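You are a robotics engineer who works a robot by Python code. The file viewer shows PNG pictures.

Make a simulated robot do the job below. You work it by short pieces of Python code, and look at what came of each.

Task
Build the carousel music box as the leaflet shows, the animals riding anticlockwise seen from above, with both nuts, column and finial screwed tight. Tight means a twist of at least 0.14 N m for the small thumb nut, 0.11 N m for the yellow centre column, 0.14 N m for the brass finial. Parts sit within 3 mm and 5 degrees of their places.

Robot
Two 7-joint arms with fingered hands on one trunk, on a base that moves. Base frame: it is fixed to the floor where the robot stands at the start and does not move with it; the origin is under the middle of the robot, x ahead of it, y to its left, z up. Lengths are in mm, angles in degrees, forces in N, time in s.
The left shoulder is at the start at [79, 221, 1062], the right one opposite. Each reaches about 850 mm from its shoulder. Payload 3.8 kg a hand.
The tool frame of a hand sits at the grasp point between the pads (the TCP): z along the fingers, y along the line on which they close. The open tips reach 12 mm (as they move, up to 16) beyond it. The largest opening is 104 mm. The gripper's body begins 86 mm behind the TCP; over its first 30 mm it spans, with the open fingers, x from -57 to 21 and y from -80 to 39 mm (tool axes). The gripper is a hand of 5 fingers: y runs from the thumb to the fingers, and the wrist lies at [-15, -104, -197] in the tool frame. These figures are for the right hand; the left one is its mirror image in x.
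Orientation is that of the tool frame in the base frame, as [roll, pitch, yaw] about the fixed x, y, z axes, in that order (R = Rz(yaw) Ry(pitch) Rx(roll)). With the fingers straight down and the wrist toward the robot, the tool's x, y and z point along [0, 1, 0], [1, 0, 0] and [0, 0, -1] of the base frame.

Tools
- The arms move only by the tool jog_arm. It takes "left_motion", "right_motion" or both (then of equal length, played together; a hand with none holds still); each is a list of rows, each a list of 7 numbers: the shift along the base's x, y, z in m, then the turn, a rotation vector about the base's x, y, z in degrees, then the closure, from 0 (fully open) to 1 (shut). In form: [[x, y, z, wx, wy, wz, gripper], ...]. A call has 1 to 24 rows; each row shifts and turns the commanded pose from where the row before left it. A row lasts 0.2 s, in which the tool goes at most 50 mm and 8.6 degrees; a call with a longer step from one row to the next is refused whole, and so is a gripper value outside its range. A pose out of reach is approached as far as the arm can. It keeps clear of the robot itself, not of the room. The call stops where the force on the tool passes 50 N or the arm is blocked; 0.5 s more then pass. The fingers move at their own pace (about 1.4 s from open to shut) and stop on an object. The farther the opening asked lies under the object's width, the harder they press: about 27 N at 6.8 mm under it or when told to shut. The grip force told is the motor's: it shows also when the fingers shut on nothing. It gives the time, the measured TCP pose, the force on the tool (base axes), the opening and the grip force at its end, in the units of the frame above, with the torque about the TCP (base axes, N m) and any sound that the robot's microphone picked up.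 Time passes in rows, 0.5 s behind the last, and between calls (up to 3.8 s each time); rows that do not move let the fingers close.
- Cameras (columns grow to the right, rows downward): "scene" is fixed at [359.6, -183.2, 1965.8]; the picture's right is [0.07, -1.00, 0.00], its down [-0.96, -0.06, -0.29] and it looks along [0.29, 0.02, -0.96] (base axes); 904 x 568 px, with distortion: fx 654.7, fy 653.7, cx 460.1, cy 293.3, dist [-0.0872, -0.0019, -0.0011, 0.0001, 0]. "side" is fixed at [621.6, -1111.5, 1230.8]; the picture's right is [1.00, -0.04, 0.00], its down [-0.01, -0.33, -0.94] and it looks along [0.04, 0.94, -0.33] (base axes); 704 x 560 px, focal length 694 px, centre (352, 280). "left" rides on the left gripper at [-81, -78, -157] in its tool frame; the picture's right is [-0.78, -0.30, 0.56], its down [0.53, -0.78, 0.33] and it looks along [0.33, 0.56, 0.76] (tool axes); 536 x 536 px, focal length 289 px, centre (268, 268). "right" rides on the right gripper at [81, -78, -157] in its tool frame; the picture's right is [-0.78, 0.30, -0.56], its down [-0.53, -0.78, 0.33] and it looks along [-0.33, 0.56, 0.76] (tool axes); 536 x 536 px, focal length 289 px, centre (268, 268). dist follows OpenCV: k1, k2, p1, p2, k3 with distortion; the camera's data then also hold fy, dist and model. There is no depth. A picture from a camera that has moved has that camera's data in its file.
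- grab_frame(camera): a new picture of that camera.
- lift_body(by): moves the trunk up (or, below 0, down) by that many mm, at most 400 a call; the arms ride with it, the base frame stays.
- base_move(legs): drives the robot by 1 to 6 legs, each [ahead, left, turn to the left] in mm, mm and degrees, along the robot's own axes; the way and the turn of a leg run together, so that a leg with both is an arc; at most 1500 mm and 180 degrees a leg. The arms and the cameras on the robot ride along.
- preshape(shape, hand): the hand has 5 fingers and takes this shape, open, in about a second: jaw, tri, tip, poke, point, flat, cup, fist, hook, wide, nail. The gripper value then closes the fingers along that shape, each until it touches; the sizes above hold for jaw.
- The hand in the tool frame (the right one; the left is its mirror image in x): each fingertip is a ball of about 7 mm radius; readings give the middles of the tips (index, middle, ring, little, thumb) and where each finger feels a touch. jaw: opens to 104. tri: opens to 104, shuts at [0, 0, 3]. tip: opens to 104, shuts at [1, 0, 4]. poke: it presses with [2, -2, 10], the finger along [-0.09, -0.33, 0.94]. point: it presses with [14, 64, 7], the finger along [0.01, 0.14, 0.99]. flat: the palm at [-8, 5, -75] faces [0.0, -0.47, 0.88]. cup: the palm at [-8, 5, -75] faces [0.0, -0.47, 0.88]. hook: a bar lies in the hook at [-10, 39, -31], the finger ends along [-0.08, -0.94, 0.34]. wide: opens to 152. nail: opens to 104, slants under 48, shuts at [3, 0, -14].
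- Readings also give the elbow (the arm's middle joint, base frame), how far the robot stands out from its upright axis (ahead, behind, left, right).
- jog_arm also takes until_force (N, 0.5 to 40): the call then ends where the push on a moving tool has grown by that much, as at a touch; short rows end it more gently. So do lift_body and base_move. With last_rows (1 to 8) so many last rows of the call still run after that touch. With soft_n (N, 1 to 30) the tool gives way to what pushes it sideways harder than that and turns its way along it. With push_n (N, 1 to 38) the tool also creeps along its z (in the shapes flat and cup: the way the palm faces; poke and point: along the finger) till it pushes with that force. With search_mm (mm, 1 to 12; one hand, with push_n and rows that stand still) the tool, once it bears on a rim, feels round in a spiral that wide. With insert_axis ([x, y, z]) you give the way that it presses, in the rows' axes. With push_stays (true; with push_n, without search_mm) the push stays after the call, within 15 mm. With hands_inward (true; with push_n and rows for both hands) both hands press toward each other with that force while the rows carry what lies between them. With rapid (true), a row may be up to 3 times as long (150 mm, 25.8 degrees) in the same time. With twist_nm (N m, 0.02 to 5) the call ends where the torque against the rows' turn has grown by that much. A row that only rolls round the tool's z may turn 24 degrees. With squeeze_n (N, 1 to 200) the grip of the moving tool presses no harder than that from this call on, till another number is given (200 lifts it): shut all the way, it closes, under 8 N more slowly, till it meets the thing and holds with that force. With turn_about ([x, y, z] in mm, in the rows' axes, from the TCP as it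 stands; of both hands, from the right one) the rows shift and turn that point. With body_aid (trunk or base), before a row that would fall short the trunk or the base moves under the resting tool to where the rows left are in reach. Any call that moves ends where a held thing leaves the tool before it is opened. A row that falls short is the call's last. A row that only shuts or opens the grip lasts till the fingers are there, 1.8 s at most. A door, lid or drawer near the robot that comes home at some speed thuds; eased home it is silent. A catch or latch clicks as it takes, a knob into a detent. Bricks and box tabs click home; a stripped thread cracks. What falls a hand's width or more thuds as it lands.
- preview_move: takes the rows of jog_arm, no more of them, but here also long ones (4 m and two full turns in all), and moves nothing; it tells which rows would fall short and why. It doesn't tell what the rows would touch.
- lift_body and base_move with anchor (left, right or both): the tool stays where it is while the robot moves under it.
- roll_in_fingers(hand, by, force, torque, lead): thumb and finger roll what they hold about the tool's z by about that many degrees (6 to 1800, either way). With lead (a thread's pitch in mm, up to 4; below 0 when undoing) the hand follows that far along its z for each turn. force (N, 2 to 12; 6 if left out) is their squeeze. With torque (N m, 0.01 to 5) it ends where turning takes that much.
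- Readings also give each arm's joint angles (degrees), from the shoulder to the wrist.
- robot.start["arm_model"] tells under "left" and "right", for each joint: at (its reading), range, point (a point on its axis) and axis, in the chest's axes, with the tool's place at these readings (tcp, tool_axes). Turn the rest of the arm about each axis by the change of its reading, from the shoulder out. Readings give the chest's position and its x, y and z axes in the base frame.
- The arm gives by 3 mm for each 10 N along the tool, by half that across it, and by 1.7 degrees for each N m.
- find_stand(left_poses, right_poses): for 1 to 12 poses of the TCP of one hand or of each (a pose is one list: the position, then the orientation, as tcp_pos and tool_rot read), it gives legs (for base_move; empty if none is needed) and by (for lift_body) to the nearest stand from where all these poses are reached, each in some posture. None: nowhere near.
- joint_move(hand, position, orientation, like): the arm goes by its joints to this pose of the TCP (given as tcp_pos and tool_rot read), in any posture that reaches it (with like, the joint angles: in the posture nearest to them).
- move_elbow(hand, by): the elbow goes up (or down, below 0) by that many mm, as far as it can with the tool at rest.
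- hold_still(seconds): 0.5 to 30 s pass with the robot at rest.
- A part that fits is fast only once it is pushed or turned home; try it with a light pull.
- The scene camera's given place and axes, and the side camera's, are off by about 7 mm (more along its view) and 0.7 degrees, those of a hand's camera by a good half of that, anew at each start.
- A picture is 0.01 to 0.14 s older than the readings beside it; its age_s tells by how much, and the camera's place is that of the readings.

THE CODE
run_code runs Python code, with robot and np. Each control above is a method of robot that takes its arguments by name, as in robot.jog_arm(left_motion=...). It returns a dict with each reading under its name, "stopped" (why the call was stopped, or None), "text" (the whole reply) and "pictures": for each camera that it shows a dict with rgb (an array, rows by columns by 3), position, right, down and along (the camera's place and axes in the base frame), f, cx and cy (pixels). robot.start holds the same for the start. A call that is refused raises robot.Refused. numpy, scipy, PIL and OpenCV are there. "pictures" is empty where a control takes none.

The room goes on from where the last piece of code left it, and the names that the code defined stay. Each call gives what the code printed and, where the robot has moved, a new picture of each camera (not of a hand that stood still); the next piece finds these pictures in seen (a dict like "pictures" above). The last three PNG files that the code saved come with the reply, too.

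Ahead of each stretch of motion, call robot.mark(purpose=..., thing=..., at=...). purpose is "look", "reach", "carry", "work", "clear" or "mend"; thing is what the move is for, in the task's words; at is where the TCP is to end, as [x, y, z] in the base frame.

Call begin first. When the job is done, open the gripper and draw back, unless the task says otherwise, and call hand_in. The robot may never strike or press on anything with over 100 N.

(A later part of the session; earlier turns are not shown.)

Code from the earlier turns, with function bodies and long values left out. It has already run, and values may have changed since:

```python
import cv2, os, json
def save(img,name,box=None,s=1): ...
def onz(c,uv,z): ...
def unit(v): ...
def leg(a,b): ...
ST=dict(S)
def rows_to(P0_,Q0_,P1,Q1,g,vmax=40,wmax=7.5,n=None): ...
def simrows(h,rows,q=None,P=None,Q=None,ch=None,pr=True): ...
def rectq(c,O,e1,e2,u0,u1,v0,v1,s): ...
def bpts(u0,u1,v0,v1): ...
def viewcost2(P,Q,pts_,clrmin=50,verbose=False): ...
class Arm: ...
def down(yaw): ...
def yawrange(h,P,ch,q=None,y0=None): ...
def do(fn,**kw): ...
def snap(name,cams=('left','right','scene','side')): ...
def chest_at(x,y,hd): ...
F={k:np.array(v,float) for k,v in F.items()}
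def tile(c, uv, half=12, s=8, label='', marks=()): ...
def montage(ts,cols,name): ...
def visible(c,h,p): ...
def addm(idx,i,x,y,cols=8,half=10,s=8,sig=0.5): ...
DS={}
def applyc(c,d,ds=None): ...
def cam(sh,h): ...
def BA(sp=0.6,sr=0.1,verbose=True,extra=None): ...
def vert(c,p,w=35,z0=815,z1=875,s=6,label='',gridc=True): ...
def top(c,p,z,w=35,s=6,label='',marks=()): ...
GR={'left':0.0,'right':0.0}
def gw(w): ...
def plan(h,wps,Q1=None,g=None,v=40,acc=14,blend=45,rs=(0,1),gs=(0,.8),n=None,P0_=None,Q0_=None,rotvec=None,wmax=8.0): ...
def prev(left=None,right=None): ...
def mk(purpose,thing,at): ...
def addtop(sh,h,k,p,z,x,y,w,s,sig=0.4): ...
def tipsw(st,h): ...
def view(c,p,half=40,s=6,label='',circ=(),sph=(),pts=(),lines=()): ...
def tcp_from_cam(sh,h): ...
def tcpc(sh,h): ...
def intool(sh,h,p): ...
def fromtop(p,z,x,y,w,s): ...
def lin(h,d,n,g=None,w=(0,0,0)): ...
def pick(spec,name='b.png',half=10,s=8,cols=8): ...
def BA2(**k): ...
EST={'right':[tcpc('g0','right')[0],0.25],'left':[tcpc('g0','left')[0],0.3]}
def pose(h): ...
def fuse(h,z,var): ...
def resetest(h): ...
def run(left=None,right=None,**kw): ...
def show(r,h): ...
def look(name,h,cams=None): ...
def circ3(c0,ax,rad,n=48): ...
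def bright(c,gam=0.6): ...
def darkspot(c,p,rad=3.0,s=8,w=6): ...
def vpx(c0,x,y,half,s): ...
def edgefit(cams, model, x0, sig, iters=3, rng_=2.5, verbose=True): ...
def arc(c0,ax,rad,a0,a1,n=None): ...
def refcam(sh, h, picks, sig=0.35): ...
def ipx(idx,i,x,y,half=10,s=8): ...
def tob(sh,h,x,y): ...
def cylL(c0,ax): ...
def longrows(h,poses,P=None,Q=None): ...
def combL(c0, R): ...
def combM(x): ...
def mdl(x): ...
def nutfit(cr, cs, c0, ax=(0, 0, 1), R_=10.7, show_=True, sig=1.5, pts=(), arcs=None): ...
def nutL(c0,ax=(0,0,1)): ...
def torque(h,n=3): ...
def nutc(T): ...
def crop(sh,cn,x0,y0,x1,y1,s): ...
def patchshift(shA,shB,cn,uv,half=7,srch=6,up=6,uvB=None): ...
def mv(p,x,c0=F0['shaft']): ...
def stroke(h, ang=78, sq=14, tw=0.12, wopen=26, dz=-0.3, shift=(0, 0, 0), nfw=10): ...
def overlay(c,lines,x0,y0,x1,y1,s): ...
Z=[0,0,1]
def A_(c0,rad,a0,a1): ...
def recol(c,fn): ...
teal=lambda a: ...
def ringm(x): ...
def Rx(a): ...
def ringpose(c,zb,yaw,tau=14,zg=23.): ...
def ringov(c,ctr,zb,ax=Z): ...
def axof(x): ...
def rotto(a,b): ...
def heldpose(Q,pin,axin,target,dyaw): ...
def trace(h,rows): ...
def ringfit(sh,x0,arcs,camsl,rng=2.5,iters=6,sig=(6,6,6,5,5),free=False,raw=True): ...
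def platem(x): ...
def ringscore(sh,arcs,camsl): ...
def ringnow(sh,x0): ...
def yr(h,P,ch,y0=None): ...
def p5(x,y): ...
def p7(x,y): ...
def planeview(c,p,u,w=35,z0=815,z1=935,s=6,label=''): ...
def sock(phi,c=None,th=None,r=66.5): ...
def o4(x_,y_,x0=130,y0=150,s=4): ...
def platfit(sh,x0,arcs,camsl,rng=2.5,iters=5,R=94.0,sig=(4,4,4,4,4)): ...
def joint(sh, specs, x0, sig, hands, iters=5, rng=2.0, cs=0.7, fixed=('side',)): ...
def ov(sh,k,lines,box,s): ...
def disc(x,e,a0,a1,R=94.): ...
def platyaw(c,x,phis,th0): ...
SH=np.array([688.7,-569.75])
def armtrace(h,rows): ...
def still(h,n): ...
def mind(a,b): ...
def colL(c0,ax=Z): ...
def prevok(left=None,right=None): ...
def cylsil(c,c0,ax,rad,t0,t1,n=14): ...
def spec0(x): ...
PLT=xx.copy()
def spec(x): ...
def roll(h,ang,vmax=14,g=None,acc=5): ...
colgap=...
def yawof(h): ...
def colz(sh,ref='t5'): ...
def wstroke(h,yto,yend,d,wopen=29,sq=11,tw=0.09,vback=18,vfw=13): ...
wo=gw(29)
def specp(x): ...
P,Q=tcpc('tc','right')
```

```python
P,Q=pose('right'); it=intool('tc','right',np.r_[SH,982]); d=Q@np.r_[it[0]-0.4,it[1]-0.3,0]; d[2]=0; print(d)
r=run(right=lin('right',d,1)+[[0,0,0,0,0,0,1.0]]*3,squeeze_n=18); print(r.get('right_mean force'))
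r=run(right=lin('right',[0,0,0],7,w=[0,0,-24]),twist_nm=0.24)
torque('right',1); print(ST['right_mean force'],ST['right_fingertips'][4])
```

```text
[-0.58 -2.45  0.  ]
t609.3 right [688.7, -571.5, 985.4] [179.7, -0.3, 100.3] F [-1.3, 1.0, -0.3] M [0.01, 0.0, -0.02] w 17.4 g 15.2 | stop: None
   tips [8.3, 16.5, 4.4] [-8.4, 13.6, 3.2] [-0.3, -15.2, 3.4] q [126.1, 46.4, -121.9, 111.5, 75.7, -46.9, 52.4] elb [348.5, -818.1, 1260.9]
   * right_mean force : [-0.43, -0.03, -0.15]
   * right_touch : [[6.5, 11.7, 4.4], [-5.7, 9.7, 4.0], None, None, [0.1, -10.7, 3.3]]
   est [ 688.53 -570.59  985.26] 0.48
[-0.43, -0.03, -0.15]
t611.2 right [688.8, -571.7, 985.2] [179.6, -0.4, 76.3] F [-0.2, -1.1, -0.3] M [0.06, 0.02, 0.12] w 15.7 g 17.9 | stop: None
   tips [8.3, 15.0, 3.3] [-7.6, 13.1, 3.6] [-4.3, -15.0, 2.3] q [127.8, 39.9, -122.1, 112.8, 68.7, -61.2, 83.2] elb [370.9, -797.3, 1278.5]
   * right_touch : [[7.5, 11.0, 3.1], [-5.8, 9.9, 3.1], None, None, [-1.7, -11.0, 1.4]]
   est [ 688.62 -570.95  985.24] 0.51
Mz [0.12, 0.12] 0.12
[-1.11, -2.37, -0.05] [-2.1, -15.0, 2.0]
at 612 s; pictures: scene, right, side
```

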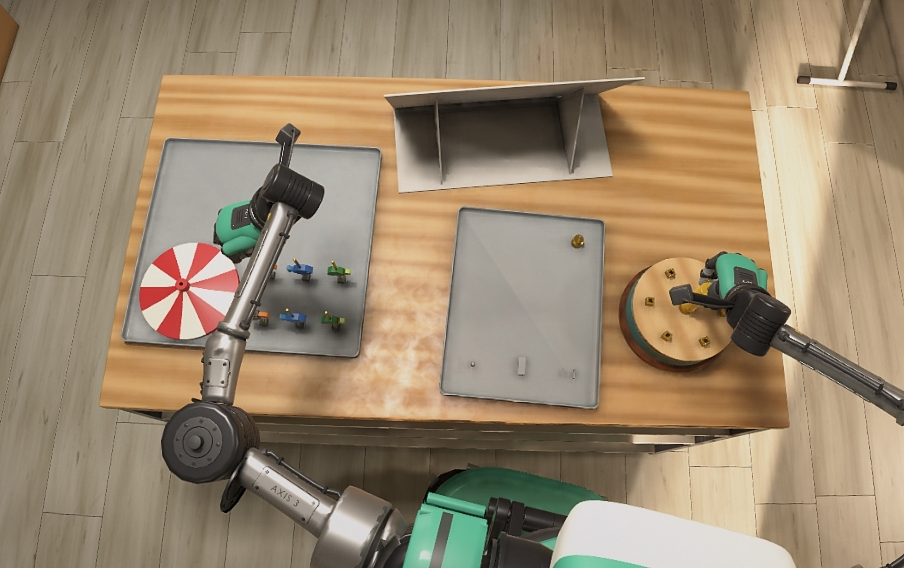

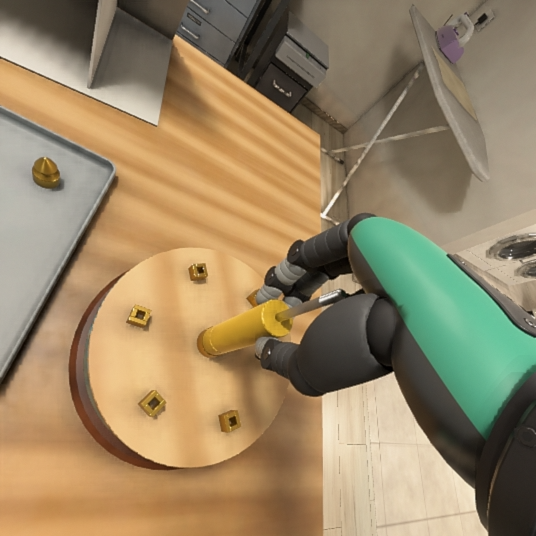

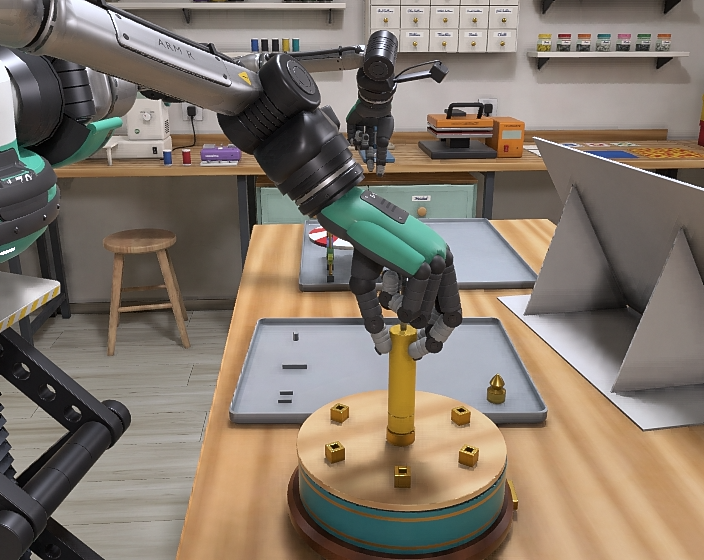

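```python
r=run(right=lin('right',[0,0,0],4,w=[0,0,-18]),twist_nm=0.13)
torque('right',1); print(ST['right_mean force'],ST['right_fingertips'][4])
look('td','right'); print(platyaw(cam('td','side'),PLT,[30,150,210,270,330],-5), patchshift('t1','td','side',(513,495),half=8))
save(np.hstack([colgap('t9'),colgap('tc'),colgap('td')]),'a.png')
```

```text
t613.3 right [685.7, -573.5, 984.6] [179.6, -0.1, 58.5] F [-6.8, -5.9, 2.0] M [-0.05, -0.01, 0.2] w 14.0 g 17.6 | stop: None
   tips [9.4, 15.8, 4.1] [-9.1, 9.9, 2.3] [-2.1, -15.0, 2.0] q [127.1, 33.5, -121.6, 109.9, 70.6, -72.4, 100.6] elb [388.8, -772.5, 1285.6]
   * right_touch : [[7.5, 13.1, 3.5], [-4.5, 6.3, 3.8], None, None, [-1.7, -10.4, 2.1]]
   est [ 687.7  -571.75  985.04] 0.5
Mz [0.2, 0.17] 0.185
[-6.72, -6.57, 1.25] [-2.1, -15.0, 2.0]
[[-4.1 66.7]
 [-5.5 67. ]
 [-6.  66.2]
 [-5.5 65.3]
 [-4.3 65.5]] (array([-0.5,  0. ]), np.float32(0.96363777))
at 614 s; pictures: scene, right, side, a.png
```

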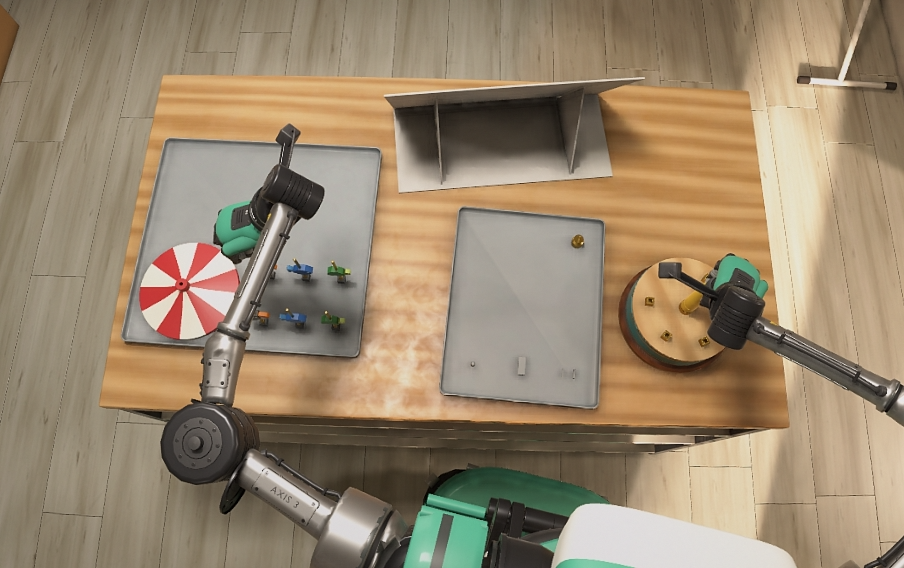

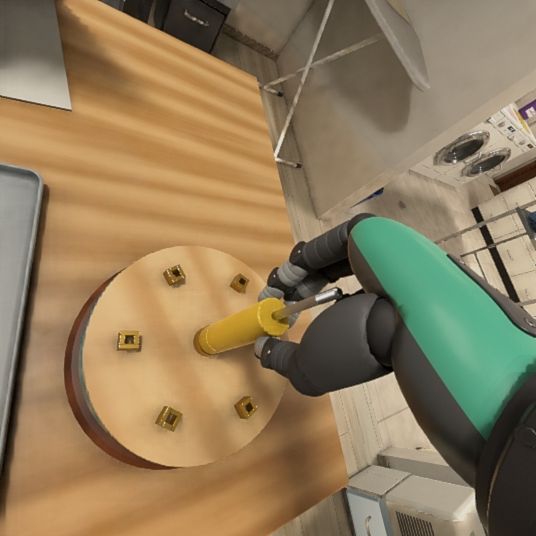

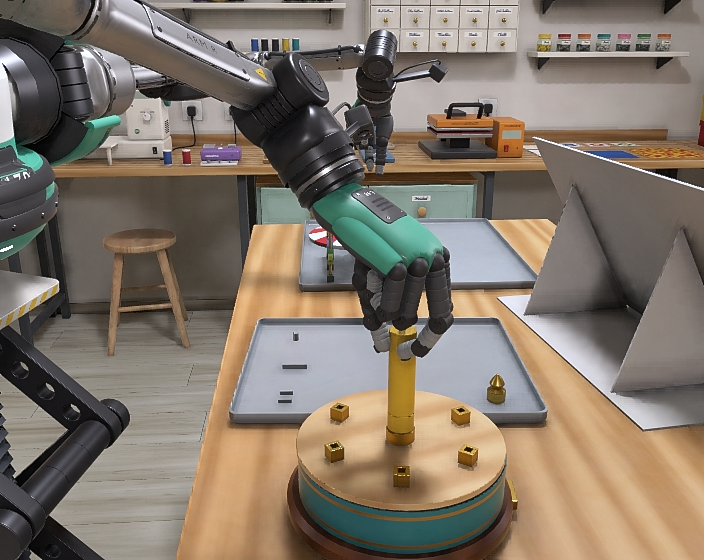

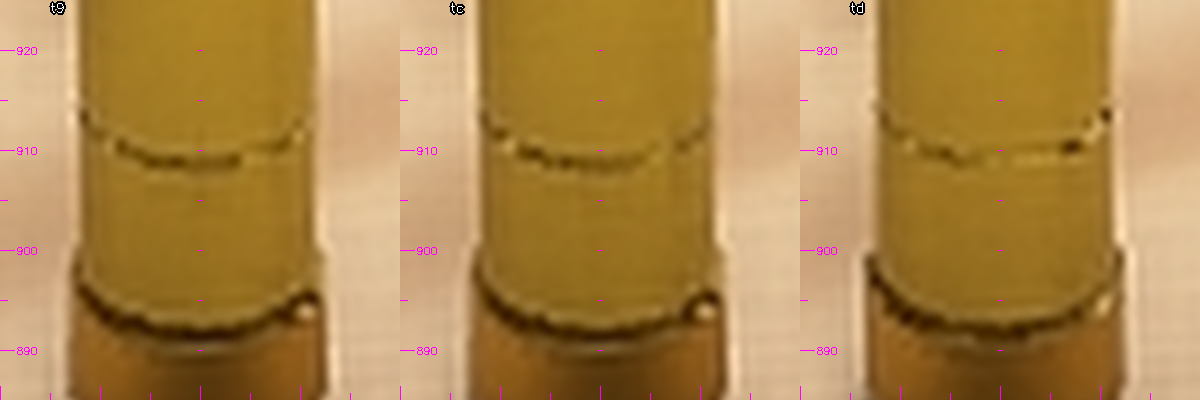

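```python
mk('clear','yellow centre column',[520,-725,935])
r=run(right=[[0,0,0,0,0,0,gw(40)]],squeeze_n=200)
P,Q=pose('right')
rows=plan('right',[[SH[0],SH[1],1085],[580,-720,1060],[520,-725,935]],down(100),v=40,acc=12,blend=45,rs=(0.25,0.9))
for p_,q_ in trace('right',rows): print(p_.round(),end=' ')
print(prevok(right=rows))
```

```text
t615.9 right [687.0, -572.0, 984.6] [179.7, -0.1, 58.4] F [-1.4, 0.3, -0.1] M [0.02, 0.01, 0.01] w 40.8 g 0.0 | stop: None
   tips [7.1, 26.6, 3.6] [-8.7, 27.1, 4.4] [0.4, -28.2, 2.7] q [127.0, 33.4, -121.6, 109.9, 70.6, -72.5, 100.6] elb [388.8, -772.5, 1285.6]
   * right_mean force : [-2.01, -1.81, 0.41]
   est [ 687.33 -572.27  985.04] 0.44
[ 687. -572.  996.] [ 688. -571. 1019.] [ 688. -571. 1052.] [ 674. -590. 1079.] [ 653. -620. 1077.] [ 631. -650. 1072.] [ 609. -680. 1067.] [ 587. -707. 1056.] [ 566. -721. 1029.] [ 549. -723.  996.] [ 535. -724.  965.] [ 525. -725.  945.] [ 520. -725.  935.] True
at 616 s; pictures: scene, right, side
```

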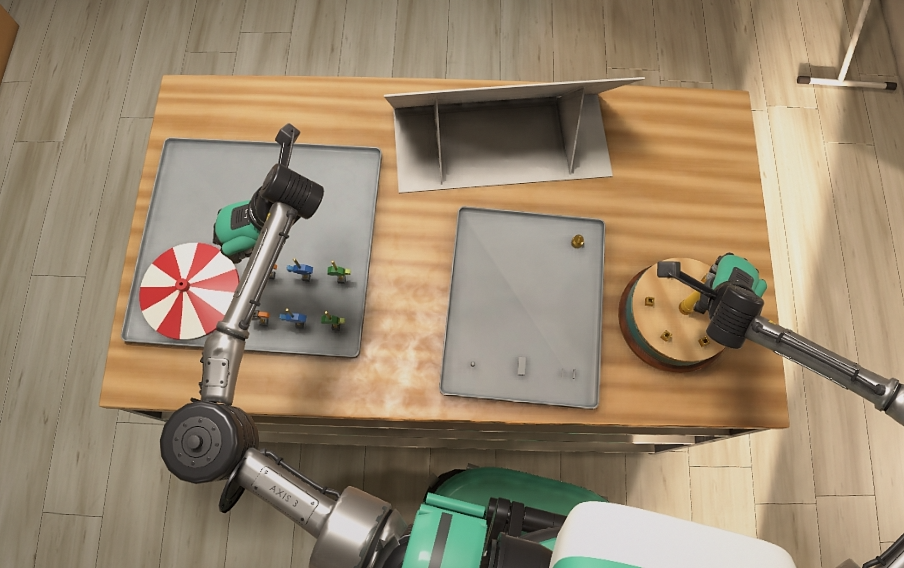

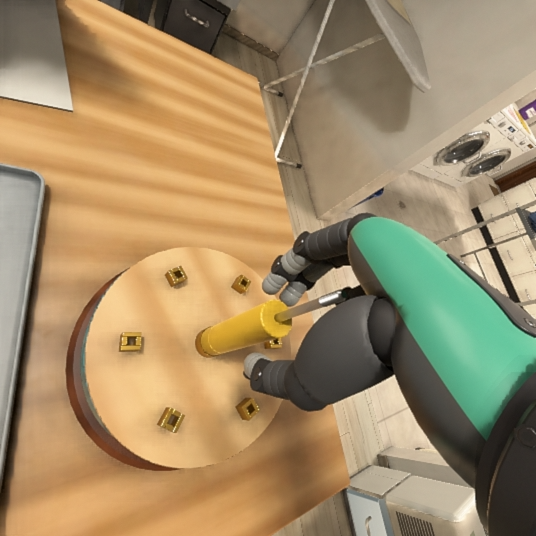

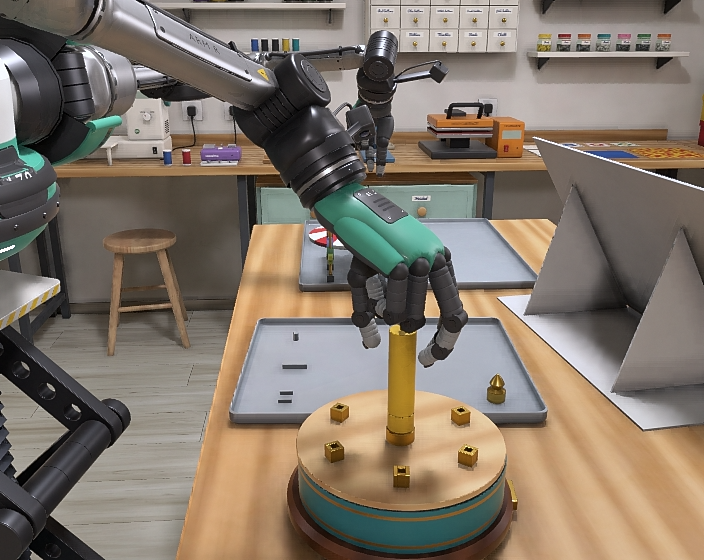

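```python
cL=cam('t1l','left'); cR=cam('t1','right'); cR2=cam('t2','right')
K6=['C1','F1','T1','C2','F2','T2']
idx=pick([('t1l','left',K6),('t1','right',K6),('r0','left',K6)],half=10,s=10,cols=6)
montage([top(cL,F[k],884,35,6,k+' top884') for k in K6[:3]]+[planeview(cR2,F[k],[0,-1,0],35,815,935,3.5,k) if False else top(cL,F[k],884,35,6,k) for k in K6[3:]],3,'a.png')
save(np.hstack([crop('t1','right',120,0,280,180,5),crop('t1l','left',290,290,430,440,6)]),'c.png')
```

```text
at 616 s; pictures: b.png, a.png, c.png
```

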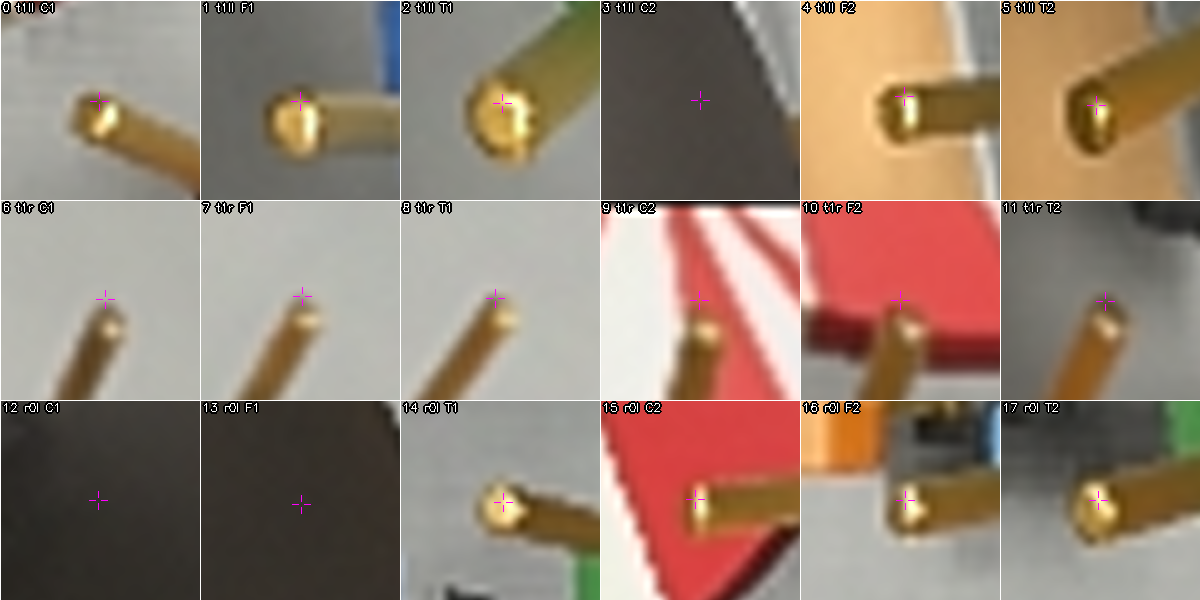

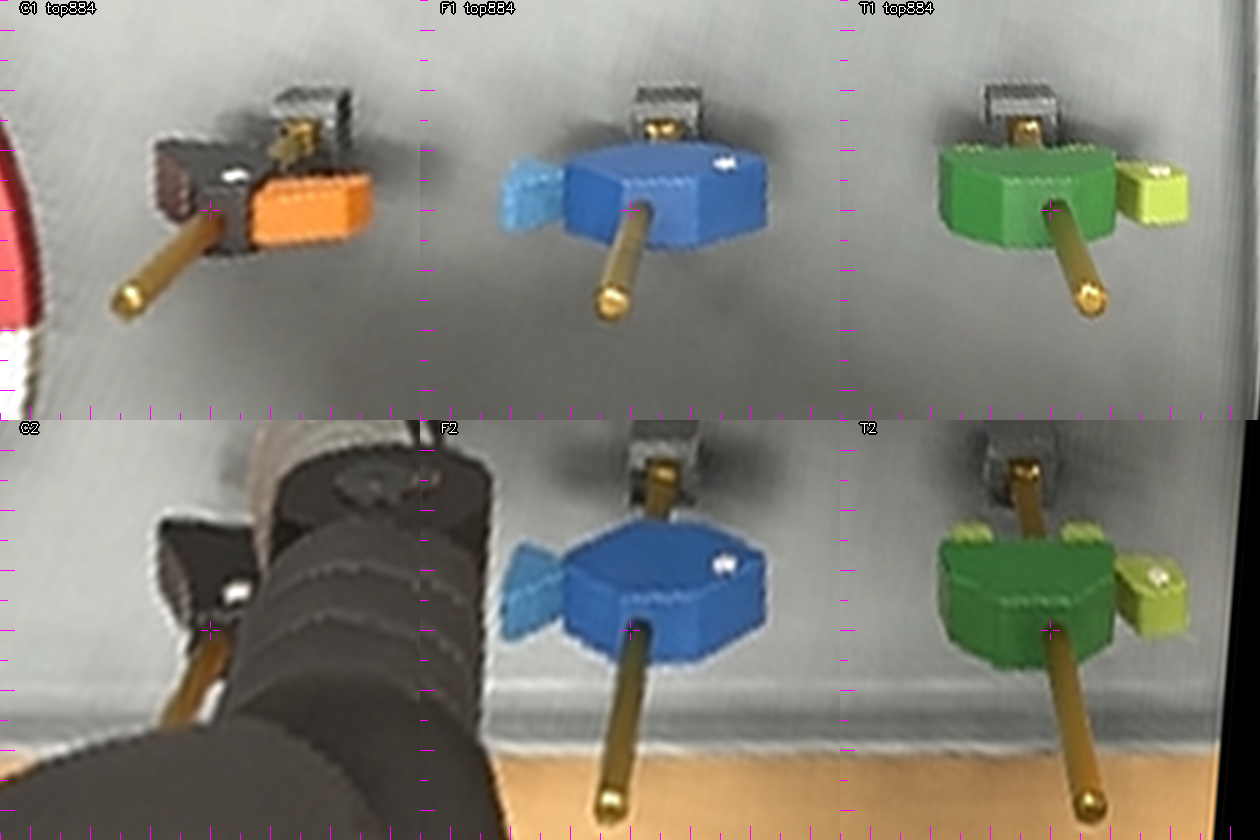

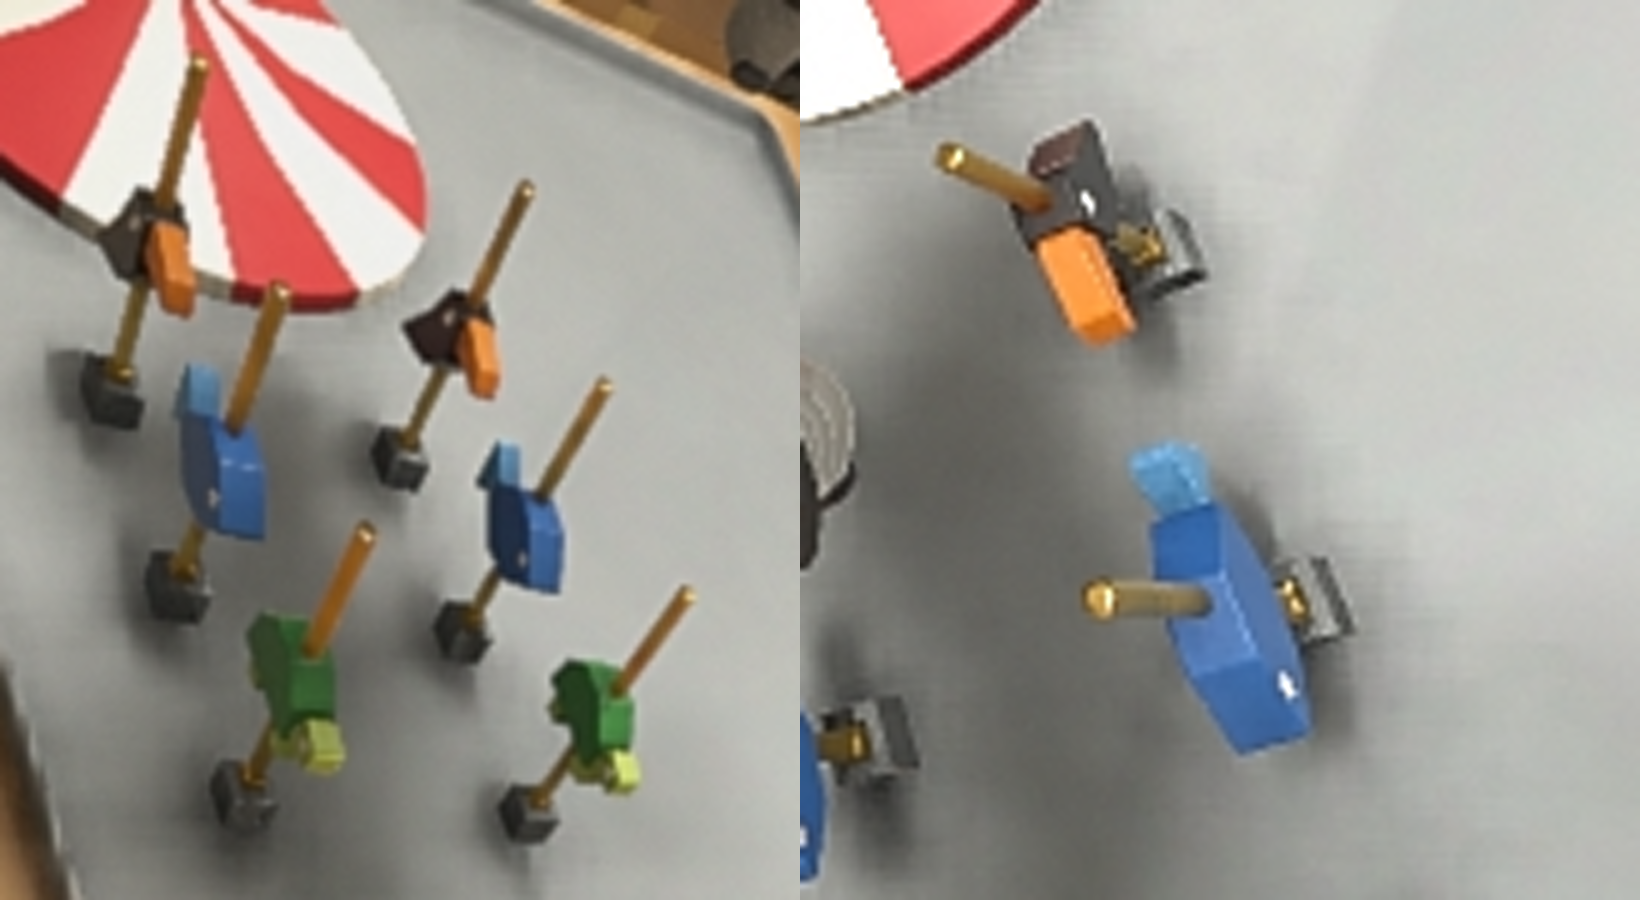

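```python
for k in K6: F[k]=F[k]+[0,-1.2,-0.5]
rr=rows
mk('reach','toucan',F['C1']-[0,0,8])
r=do('preshape',shape='tip',hand='left'); GR['left']=0; resetest('left')
def pickpose(k,yaw,z=914.0): Q=down(yaw); return np.r_[F[k][:2],z]-Q@np.array([0,-0.3,0]),Q
G,QG=pickpose('C1',185)
rl=plan('left',[G+[0,0,55],G+[0,0,24]],QG,g=gw(20),v=16,acc=7,blend=25,gs=(0,.7))
print(len(rl),len(rr))
if prevok(rl,rr):
    r=run(left=rl,right=rr)
    cl,cs=look('u0','left',('left','right','side','scene')); look('u0r','right')
    def poleL(tp,ax=Z,L=99.5): ax=unit(np.array(ax,float)); return [np.array([tp,np.array(tp)-L*ax])]
    montage([view(cl,F['C1']-[0,0,20],60,5,'toucan',circ=[(F['C1'],2.5),(np.r_[F['C1'][:2],836],3)],pts=[F['C1']]),cv2.resize(crop('u0','right',100,60,340,300,3),(600,600))],2,'a.png')
```

```text
7 13
t619.9 left [719.9, 177.1, 937.6] [-180.0, 0.1, -174.9] F [-0.5, -0.8, 0.3] M [-0.04, -0.02, 0.0] w 18.9 g 0.0 | stop: None
   tips [0.1, 16.0, 3.5] [9.0, -2.2, -46.9] [0.3, -17.9, 2.8] q [96.3, 81.1, -95.2, 82.7, 55.3, -95.3, 106.7] elb [390.0, 108.5, 1167.0]
   est [720.12 176.92 937.78] 0.66
t619.9 right [519.9, -723.4, 936.1] [180.0, 0.0, 99.6] F [0.0, -0.8, 0.4] M [0.01, 0.01, 0.0] w 40.6 g 0.2 | stop: None
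   tips [7.1, 26.6, 3.6] [-8.7, 27.1, 4.4] [0.4, -28.2, 2.7] q [126.3, 102.1, -125.1, 136.8, 69.3, -54.9, 20.8] elb [115.3, -875.8, 1138.2]
   est [ 519.93 -723.89  935.76] 0.74
at 620 s; pictures: scene, right, left, side, a.png
```

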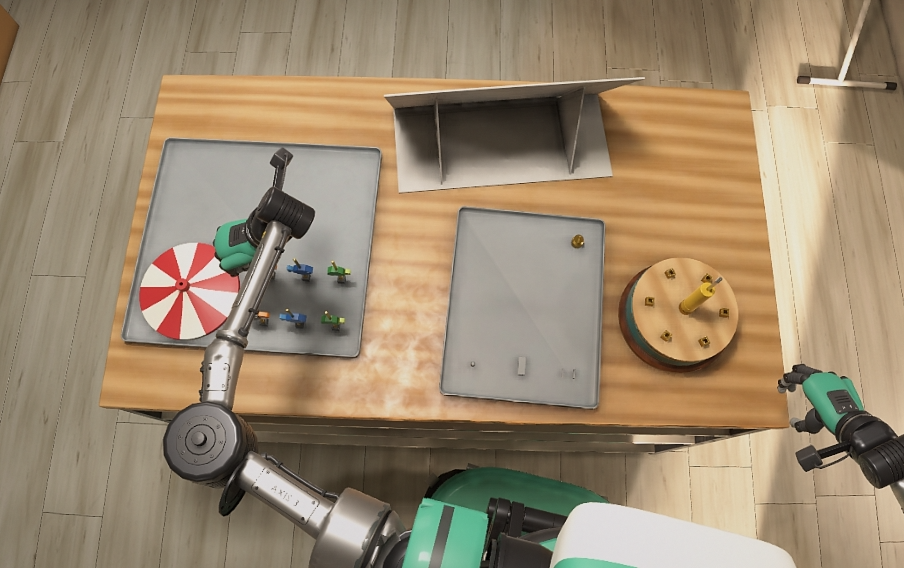

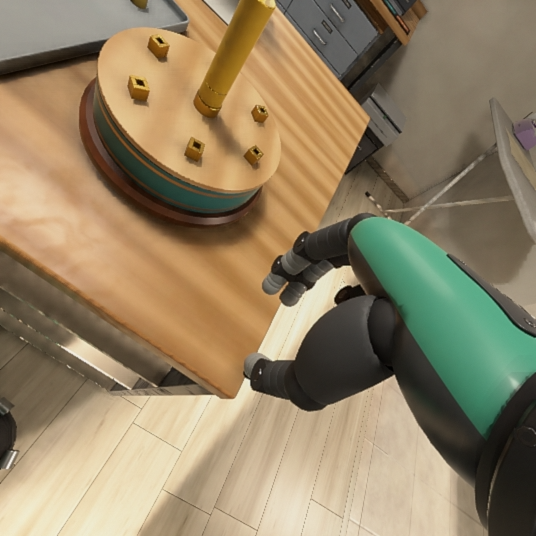

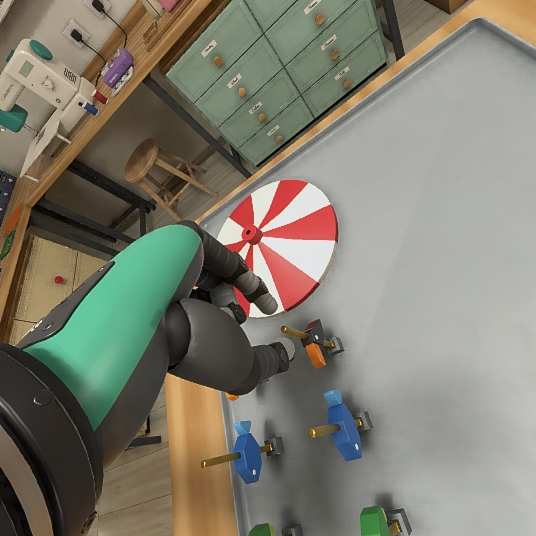

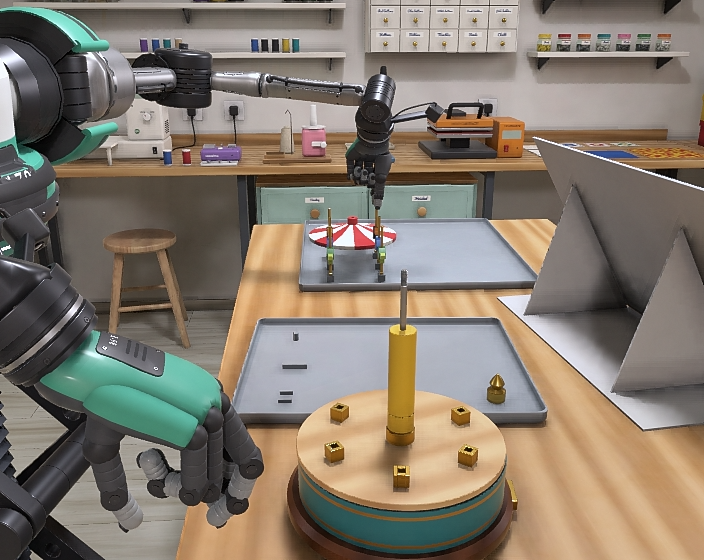

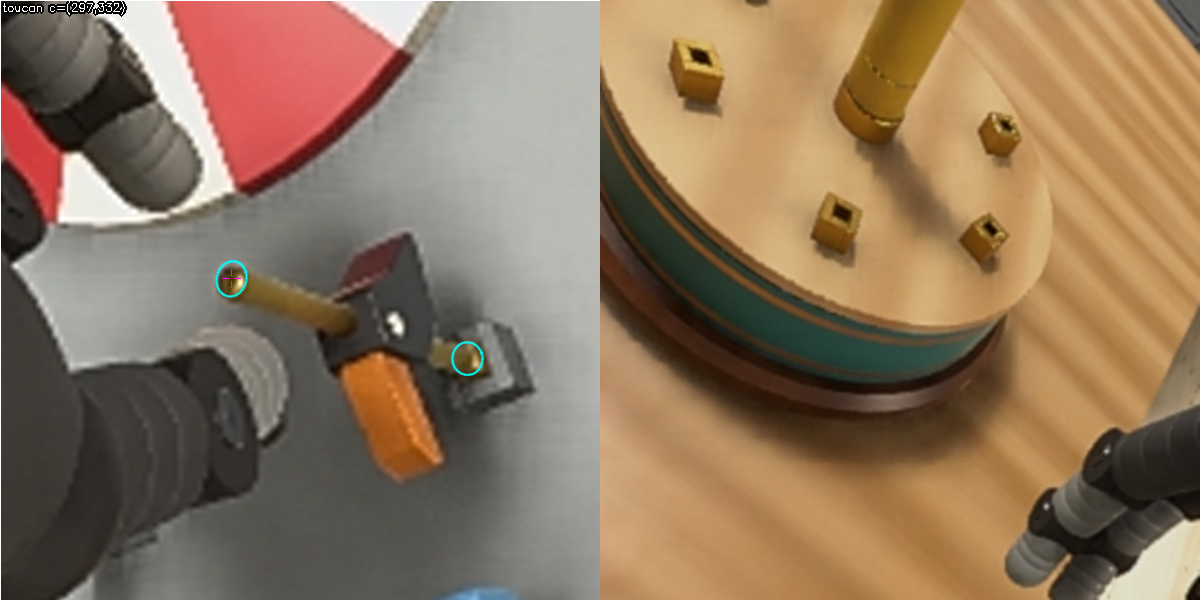

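```python
P,Q=pose('left'); tp=onz(cl,vpx((297,332),232,281,60,5),922.0); print(tp)
G=np.r_[tp[:2],914.5]-Q@np.array([0.2,-0.9,0]); d=G-P; print(d)
r=run(left=lin('left',[d[0],d[1],-7],1)+lin('left',[0,0,d[2]+7],2,g=gw(15)))
look('u1','left')
r=run(left=[[0,0,0,0,0,0,gw(3)]]*4,squeeze_n=6)
cl,cs=look('u2','left')
montage([view(cam(sh,'left'),F['C1']-[0,0,20],60,5,sh,circ=[(F['C1'],2.5),(np.r_[F['C1'][:2],836],3)],pts=[F['C1']]) for sh in('u1','u2')],2,'a.png')
```

```text
[720.45 175.96 922.  ]
[  0.32   0.07 -23.12]
t620.9 left [720.2, 176.2, 915.4] [-180.0, 0.1, -174.9] F [-0.9, 0.1, 0.1] M [-0.02, 0.03, 0.0] w 17.6 g 0.0 | stop: None
   tips [-0.8, 13.6, 3.1] [9.1, -3.2, -46.9] [-0.3, -15.0, 1.9] q [93.8, 80.5, -96.0, 82.0, 55.5, -92.6, 108.5] elb [391.3, 105.8, 1162.2]
   est [720.46 176.68 914.76] 0.48
t622.8 left [720.2, 176.3, 915.5] [-180.0, 0.1, -174.9] F [-0.3, 0.0, 0.9] M [0.01, 0.04, -0.04] w 5.9 g 4.3 | stop: None
   tips [-1.3, 7.2, 2.5] [7.7, -3.3, -53.8] [0.0, -8.1, 2.2] q [93.8, 80.5, -96.0, 82.0, 55.5, -92.6, 108.5] elb [391.3, 105.8, 1162.2]
   * left_mean force : [-0.2, -0.04, 0.03]
   * left_touch : [[0.2, 2.4, 2.8], None, None, None, [-0.3, -1.5, 1.3]]
   est [720.46 176.91 914.61] 0.42
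at 623 s; pictures: scene, left, side, a.png
```

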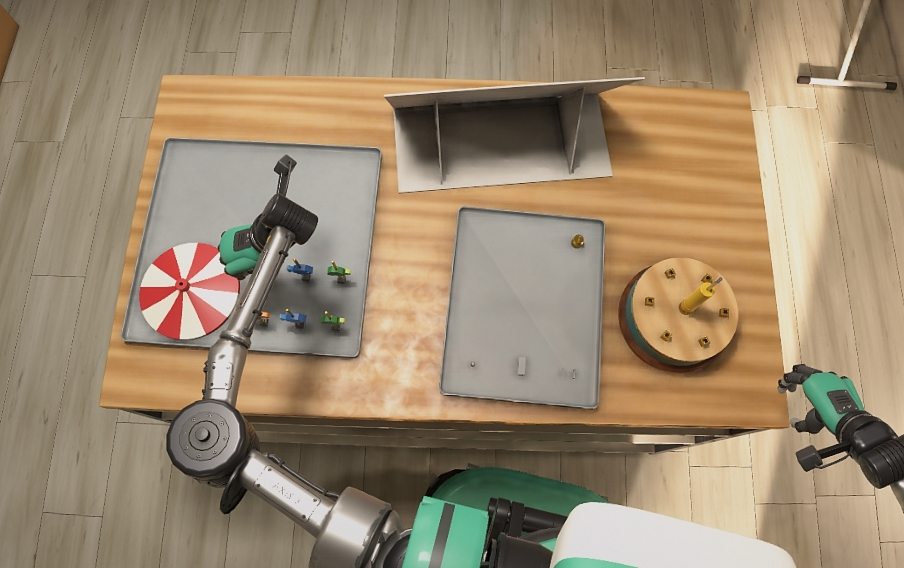

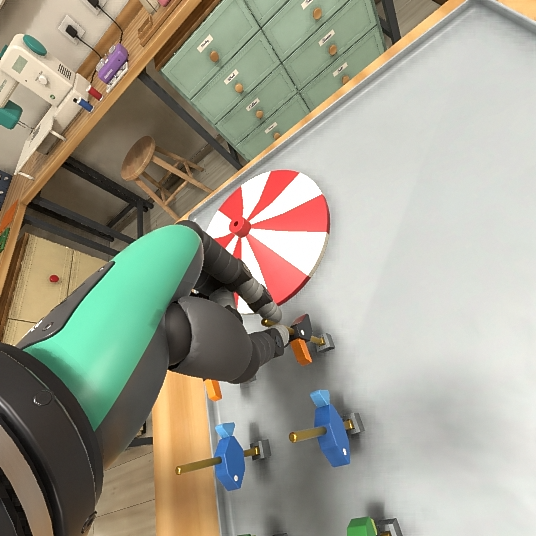

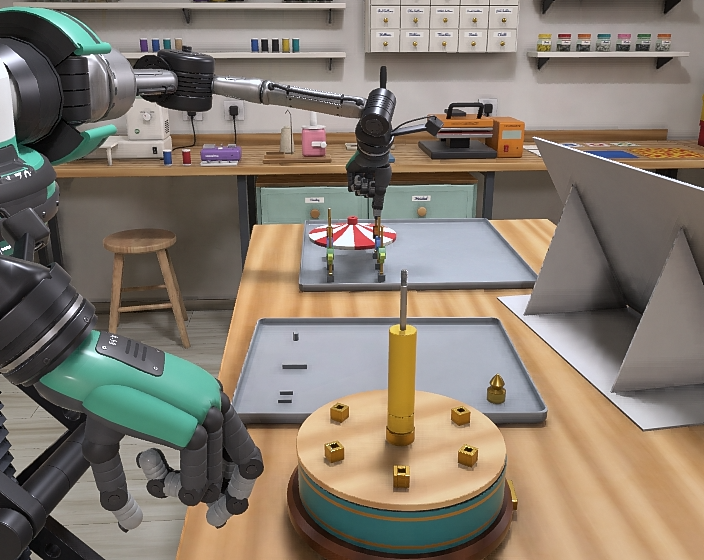

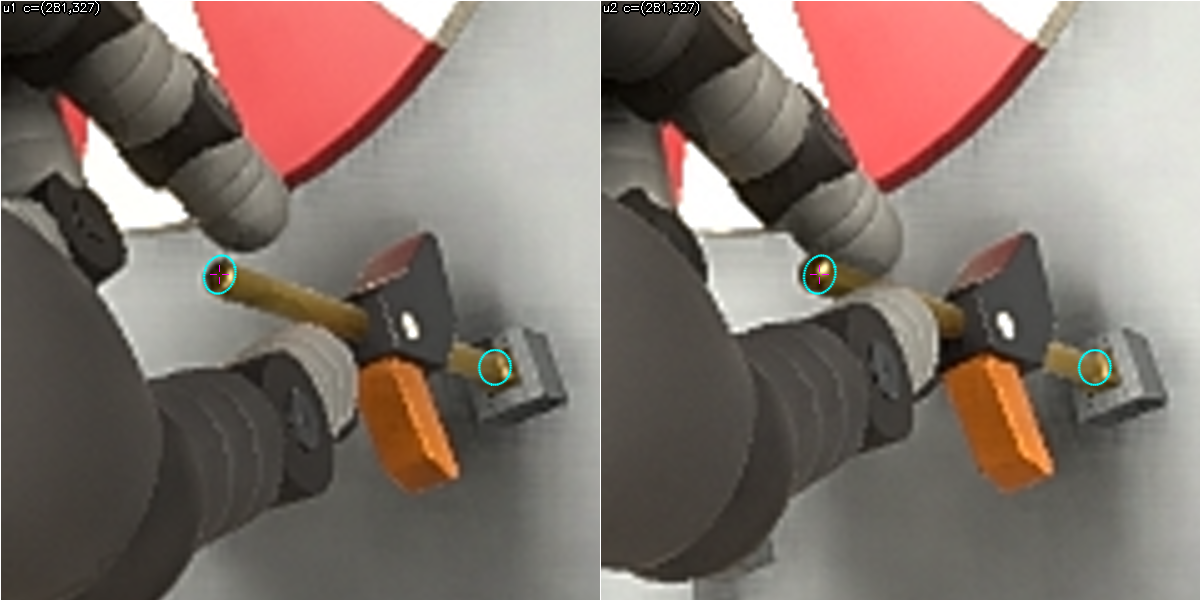

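```python
mk('carry','toucan to its socket on the left',np.r_[sock(90,SH,-5.0,66.2),979])
r=run(left=lin('left',[0,0,4],1)+lin('left',[0,0,24],3),until_force=4)
cl,cs=look('u3','left')
P2,Q2=tcpc('u2','left'); P,Q=tcpc('u3','left'); dd=P-P2
montage([view(cam('u2','left'),F['C1']-[0,0,40],45,7,'u2',circ=[(F['C1'],2.5),(np.r_[F['C1'][:2],836],3)],pts=[np.r_[F['C1'][:2],822.7]]),view(cl,F['C1']-[0,0,40]+dd,45,7,'u3',circ=[(F['C1']+dd,2.5),(np.r_[F['C1'][:2],836]+dd,3)],pts=[np.r_[F['C1'][:2],822.7]+dd])],2,'a.png')
```

```text
t624.6 left [720.9, 177.9, 942.0] [-180.0, 0.1, -174.9] F [0.1, -0.4, -0.1] M [0.0, -0.02, 0.02] w 4.9 g 5.4 | stop: None
   tips [-1.1, 7.9, 3.9] [8.0, -3.7, -53.5] [0.2, -8.5, 2.8] q [95.7, 81.1, -93.7, 82.6, 55.0, -96.0, 106.2] elb [390.4, 107.6, 1166.0]
   * left_touch : [[-0.1, 3.4, 3.7], None, None, None, [-0.1, -1.3, 3.5]]
   est [720.56 177.14 942.48] 0.43
at 625 s; pictures: scene, left, side, a.png
```

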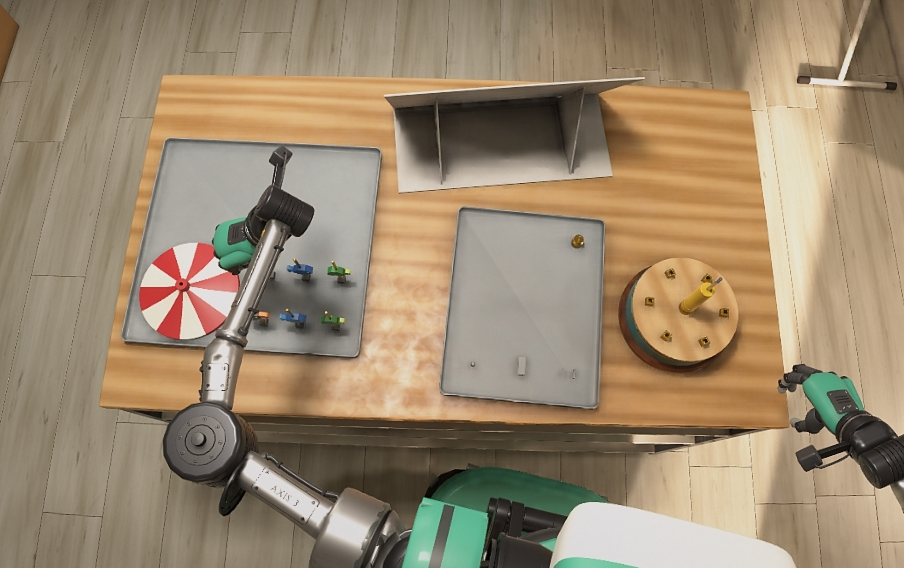

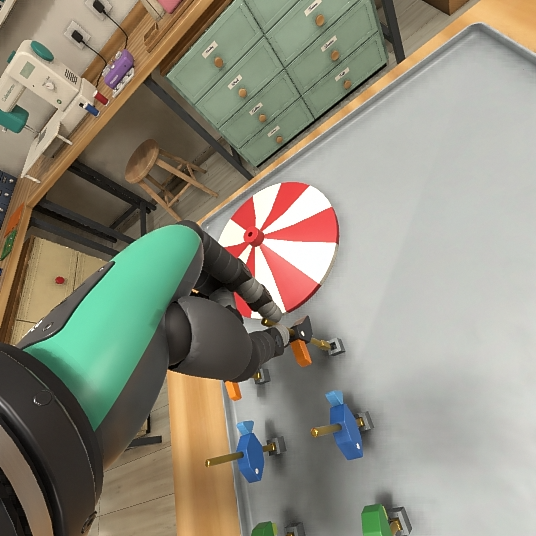

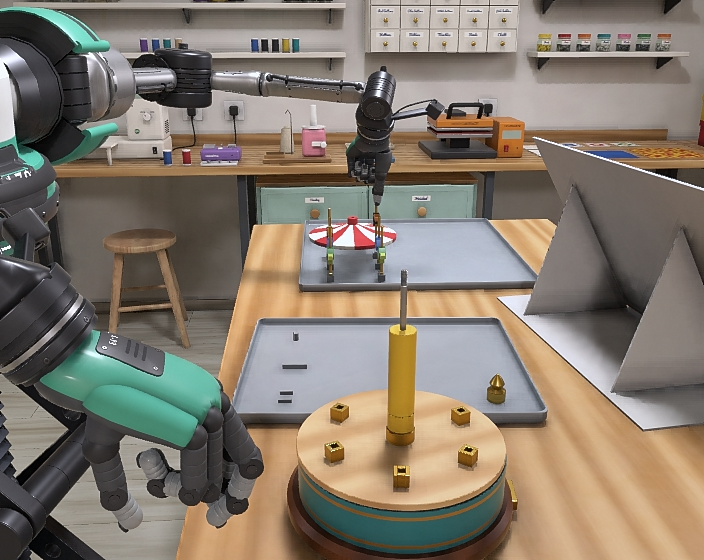

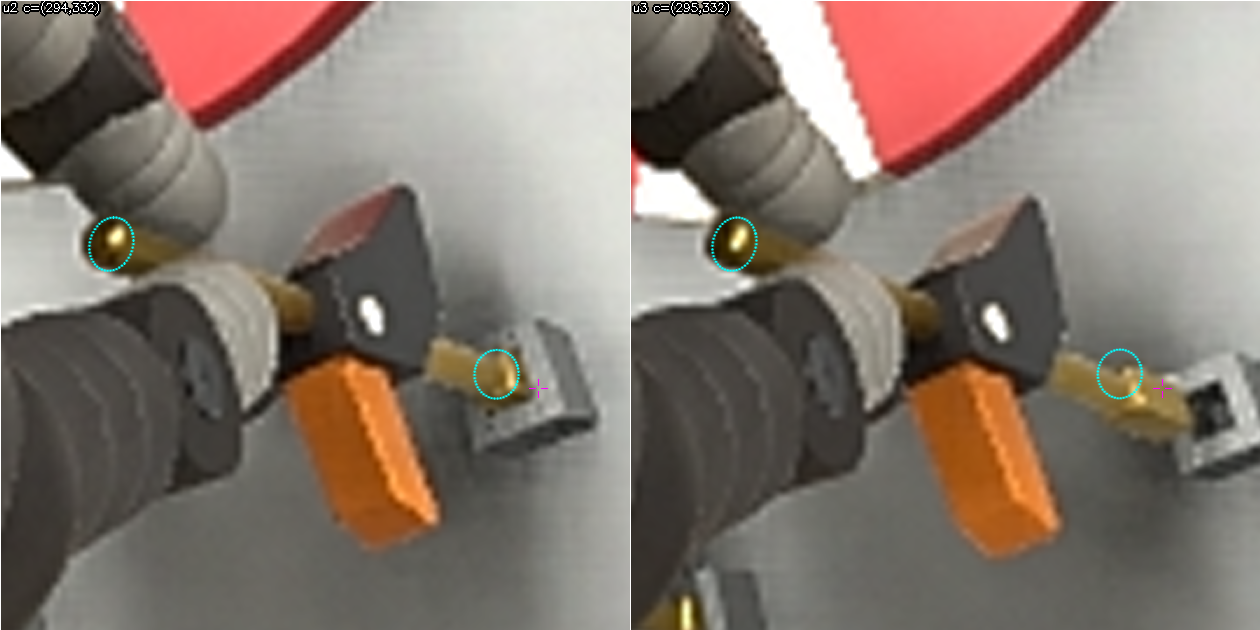

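```python
def spec0(x): return [('side',disc(x,'t',5,70)),('side',disc(x,'t',100,175)),('side',disc(x,'b',-160,-20)),('right',disc(x,'t',-60,-10)),('right',disc(x,'t',50,110))]
PLT=joint('u0r',spec0,PLT,[1,.3,.15,1,1],['right'],rng=1.5,cs=0.6); PLT[3:]=0
print(platyaw(cam('u0r','side'),PLT,[30,150,210,270,330],-5),platyaw(cam('u0r','right'),PLT,[90,150,210,270,330],-5))
RDS=DS[('u0r','right')].copy(); SH=PLT[:2].copy(); THP=-5.0
def SK(phi): return np.r_[sock(phi,SH,THP,66.2),898.4]
P,Q=pose('left'); fin_=Q.T@(np.r_[F['C1'][:2],822.7]+dd+[0,-3,0]-P); print(fin_)
Q1=down(90); H=SK(90)+[0,0,8]-Q1@fin_
rows=plan('left',[P+[0,0,100],[715,-150,1040],[H[0]+2,H[1]+60,1020],H],Q1,v=45,acc=10,blend=70,rs=(0.1,0.85))
for p_,q_ in trace('left',rows): print(p_.round(),end=' ')
if prevok(rows):
    r=run(left=rows)
    cl,cs=look('u4','left',('left','right','side','scene')); DS[('u4','right')]=RDS.copy()
```

```text
fit [ 688.19 -569.75  886.94   -0.06    0.08   -0.2     0.13    0.54] +- [0.09 0.27 0.19 0.06 0.05 0.55 0.37 0.32] med res 0.10121964590975246
[[-4.6 66.7]
 [-5.3 66.4]
 [-5.3 66.2]
 [-5.1 66.1]
 [-4.7 66.1]] [[-5.6 66.5]
 [-5.5 65.9]
 [-5.2 65.9]
 [-5.  66. ]
 [-5.  66.6]]
[ 0.53 -3.49 91.91]
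[721. 177. 952.] [721. 177. 972.] [ 721.  175. 1001.] [ 720.  154. 1032.] [ 719.  112. 1042.] [ 719.   68. 1042.] [ 718.   25. 1041.] [ 717.  -19. 1041.] [ 716.  -63. 1041.] [ 716. -106. 1040.] [ 714. -150. 1039.] [ 713. -193. 1037.] [ 710. -237. 1034.] [ 708. -280. 1031.] [ 706. -324. 1028.] [ 704. -367. 1025.] [ 701. -411. 1021.] [ 699. -449. 1016.] [ 698. -477. 1008.] [ 698. -495. 1002.] [ 697. -504.  998.] t627.7 left [712.4, -189.4, 1036.1] [180.0, 0.1, 124.0] F [0.4, 0.6, -0.2] M [-0.03, -0.02, 0.0] w 3.4 g 0.0 | stop: stopped in row 14 (left hand): the held thing left the tool; the commanded pose is now the measured one
   tips [-1.8, 9.2, 3.6] [7.9, -3.4, -46.9] [-0.3, -9.1, 3.3] q [105.3, 61.9, -88.2, 119.2, 61.0, -102.1, 95.8] elb [465.4, 54.2, 1193.2]
   * heard : thud, thud
   est [ 712.4 -189.4 1036.1] 0.89
at 628 s; pictures: scene, left, side
```

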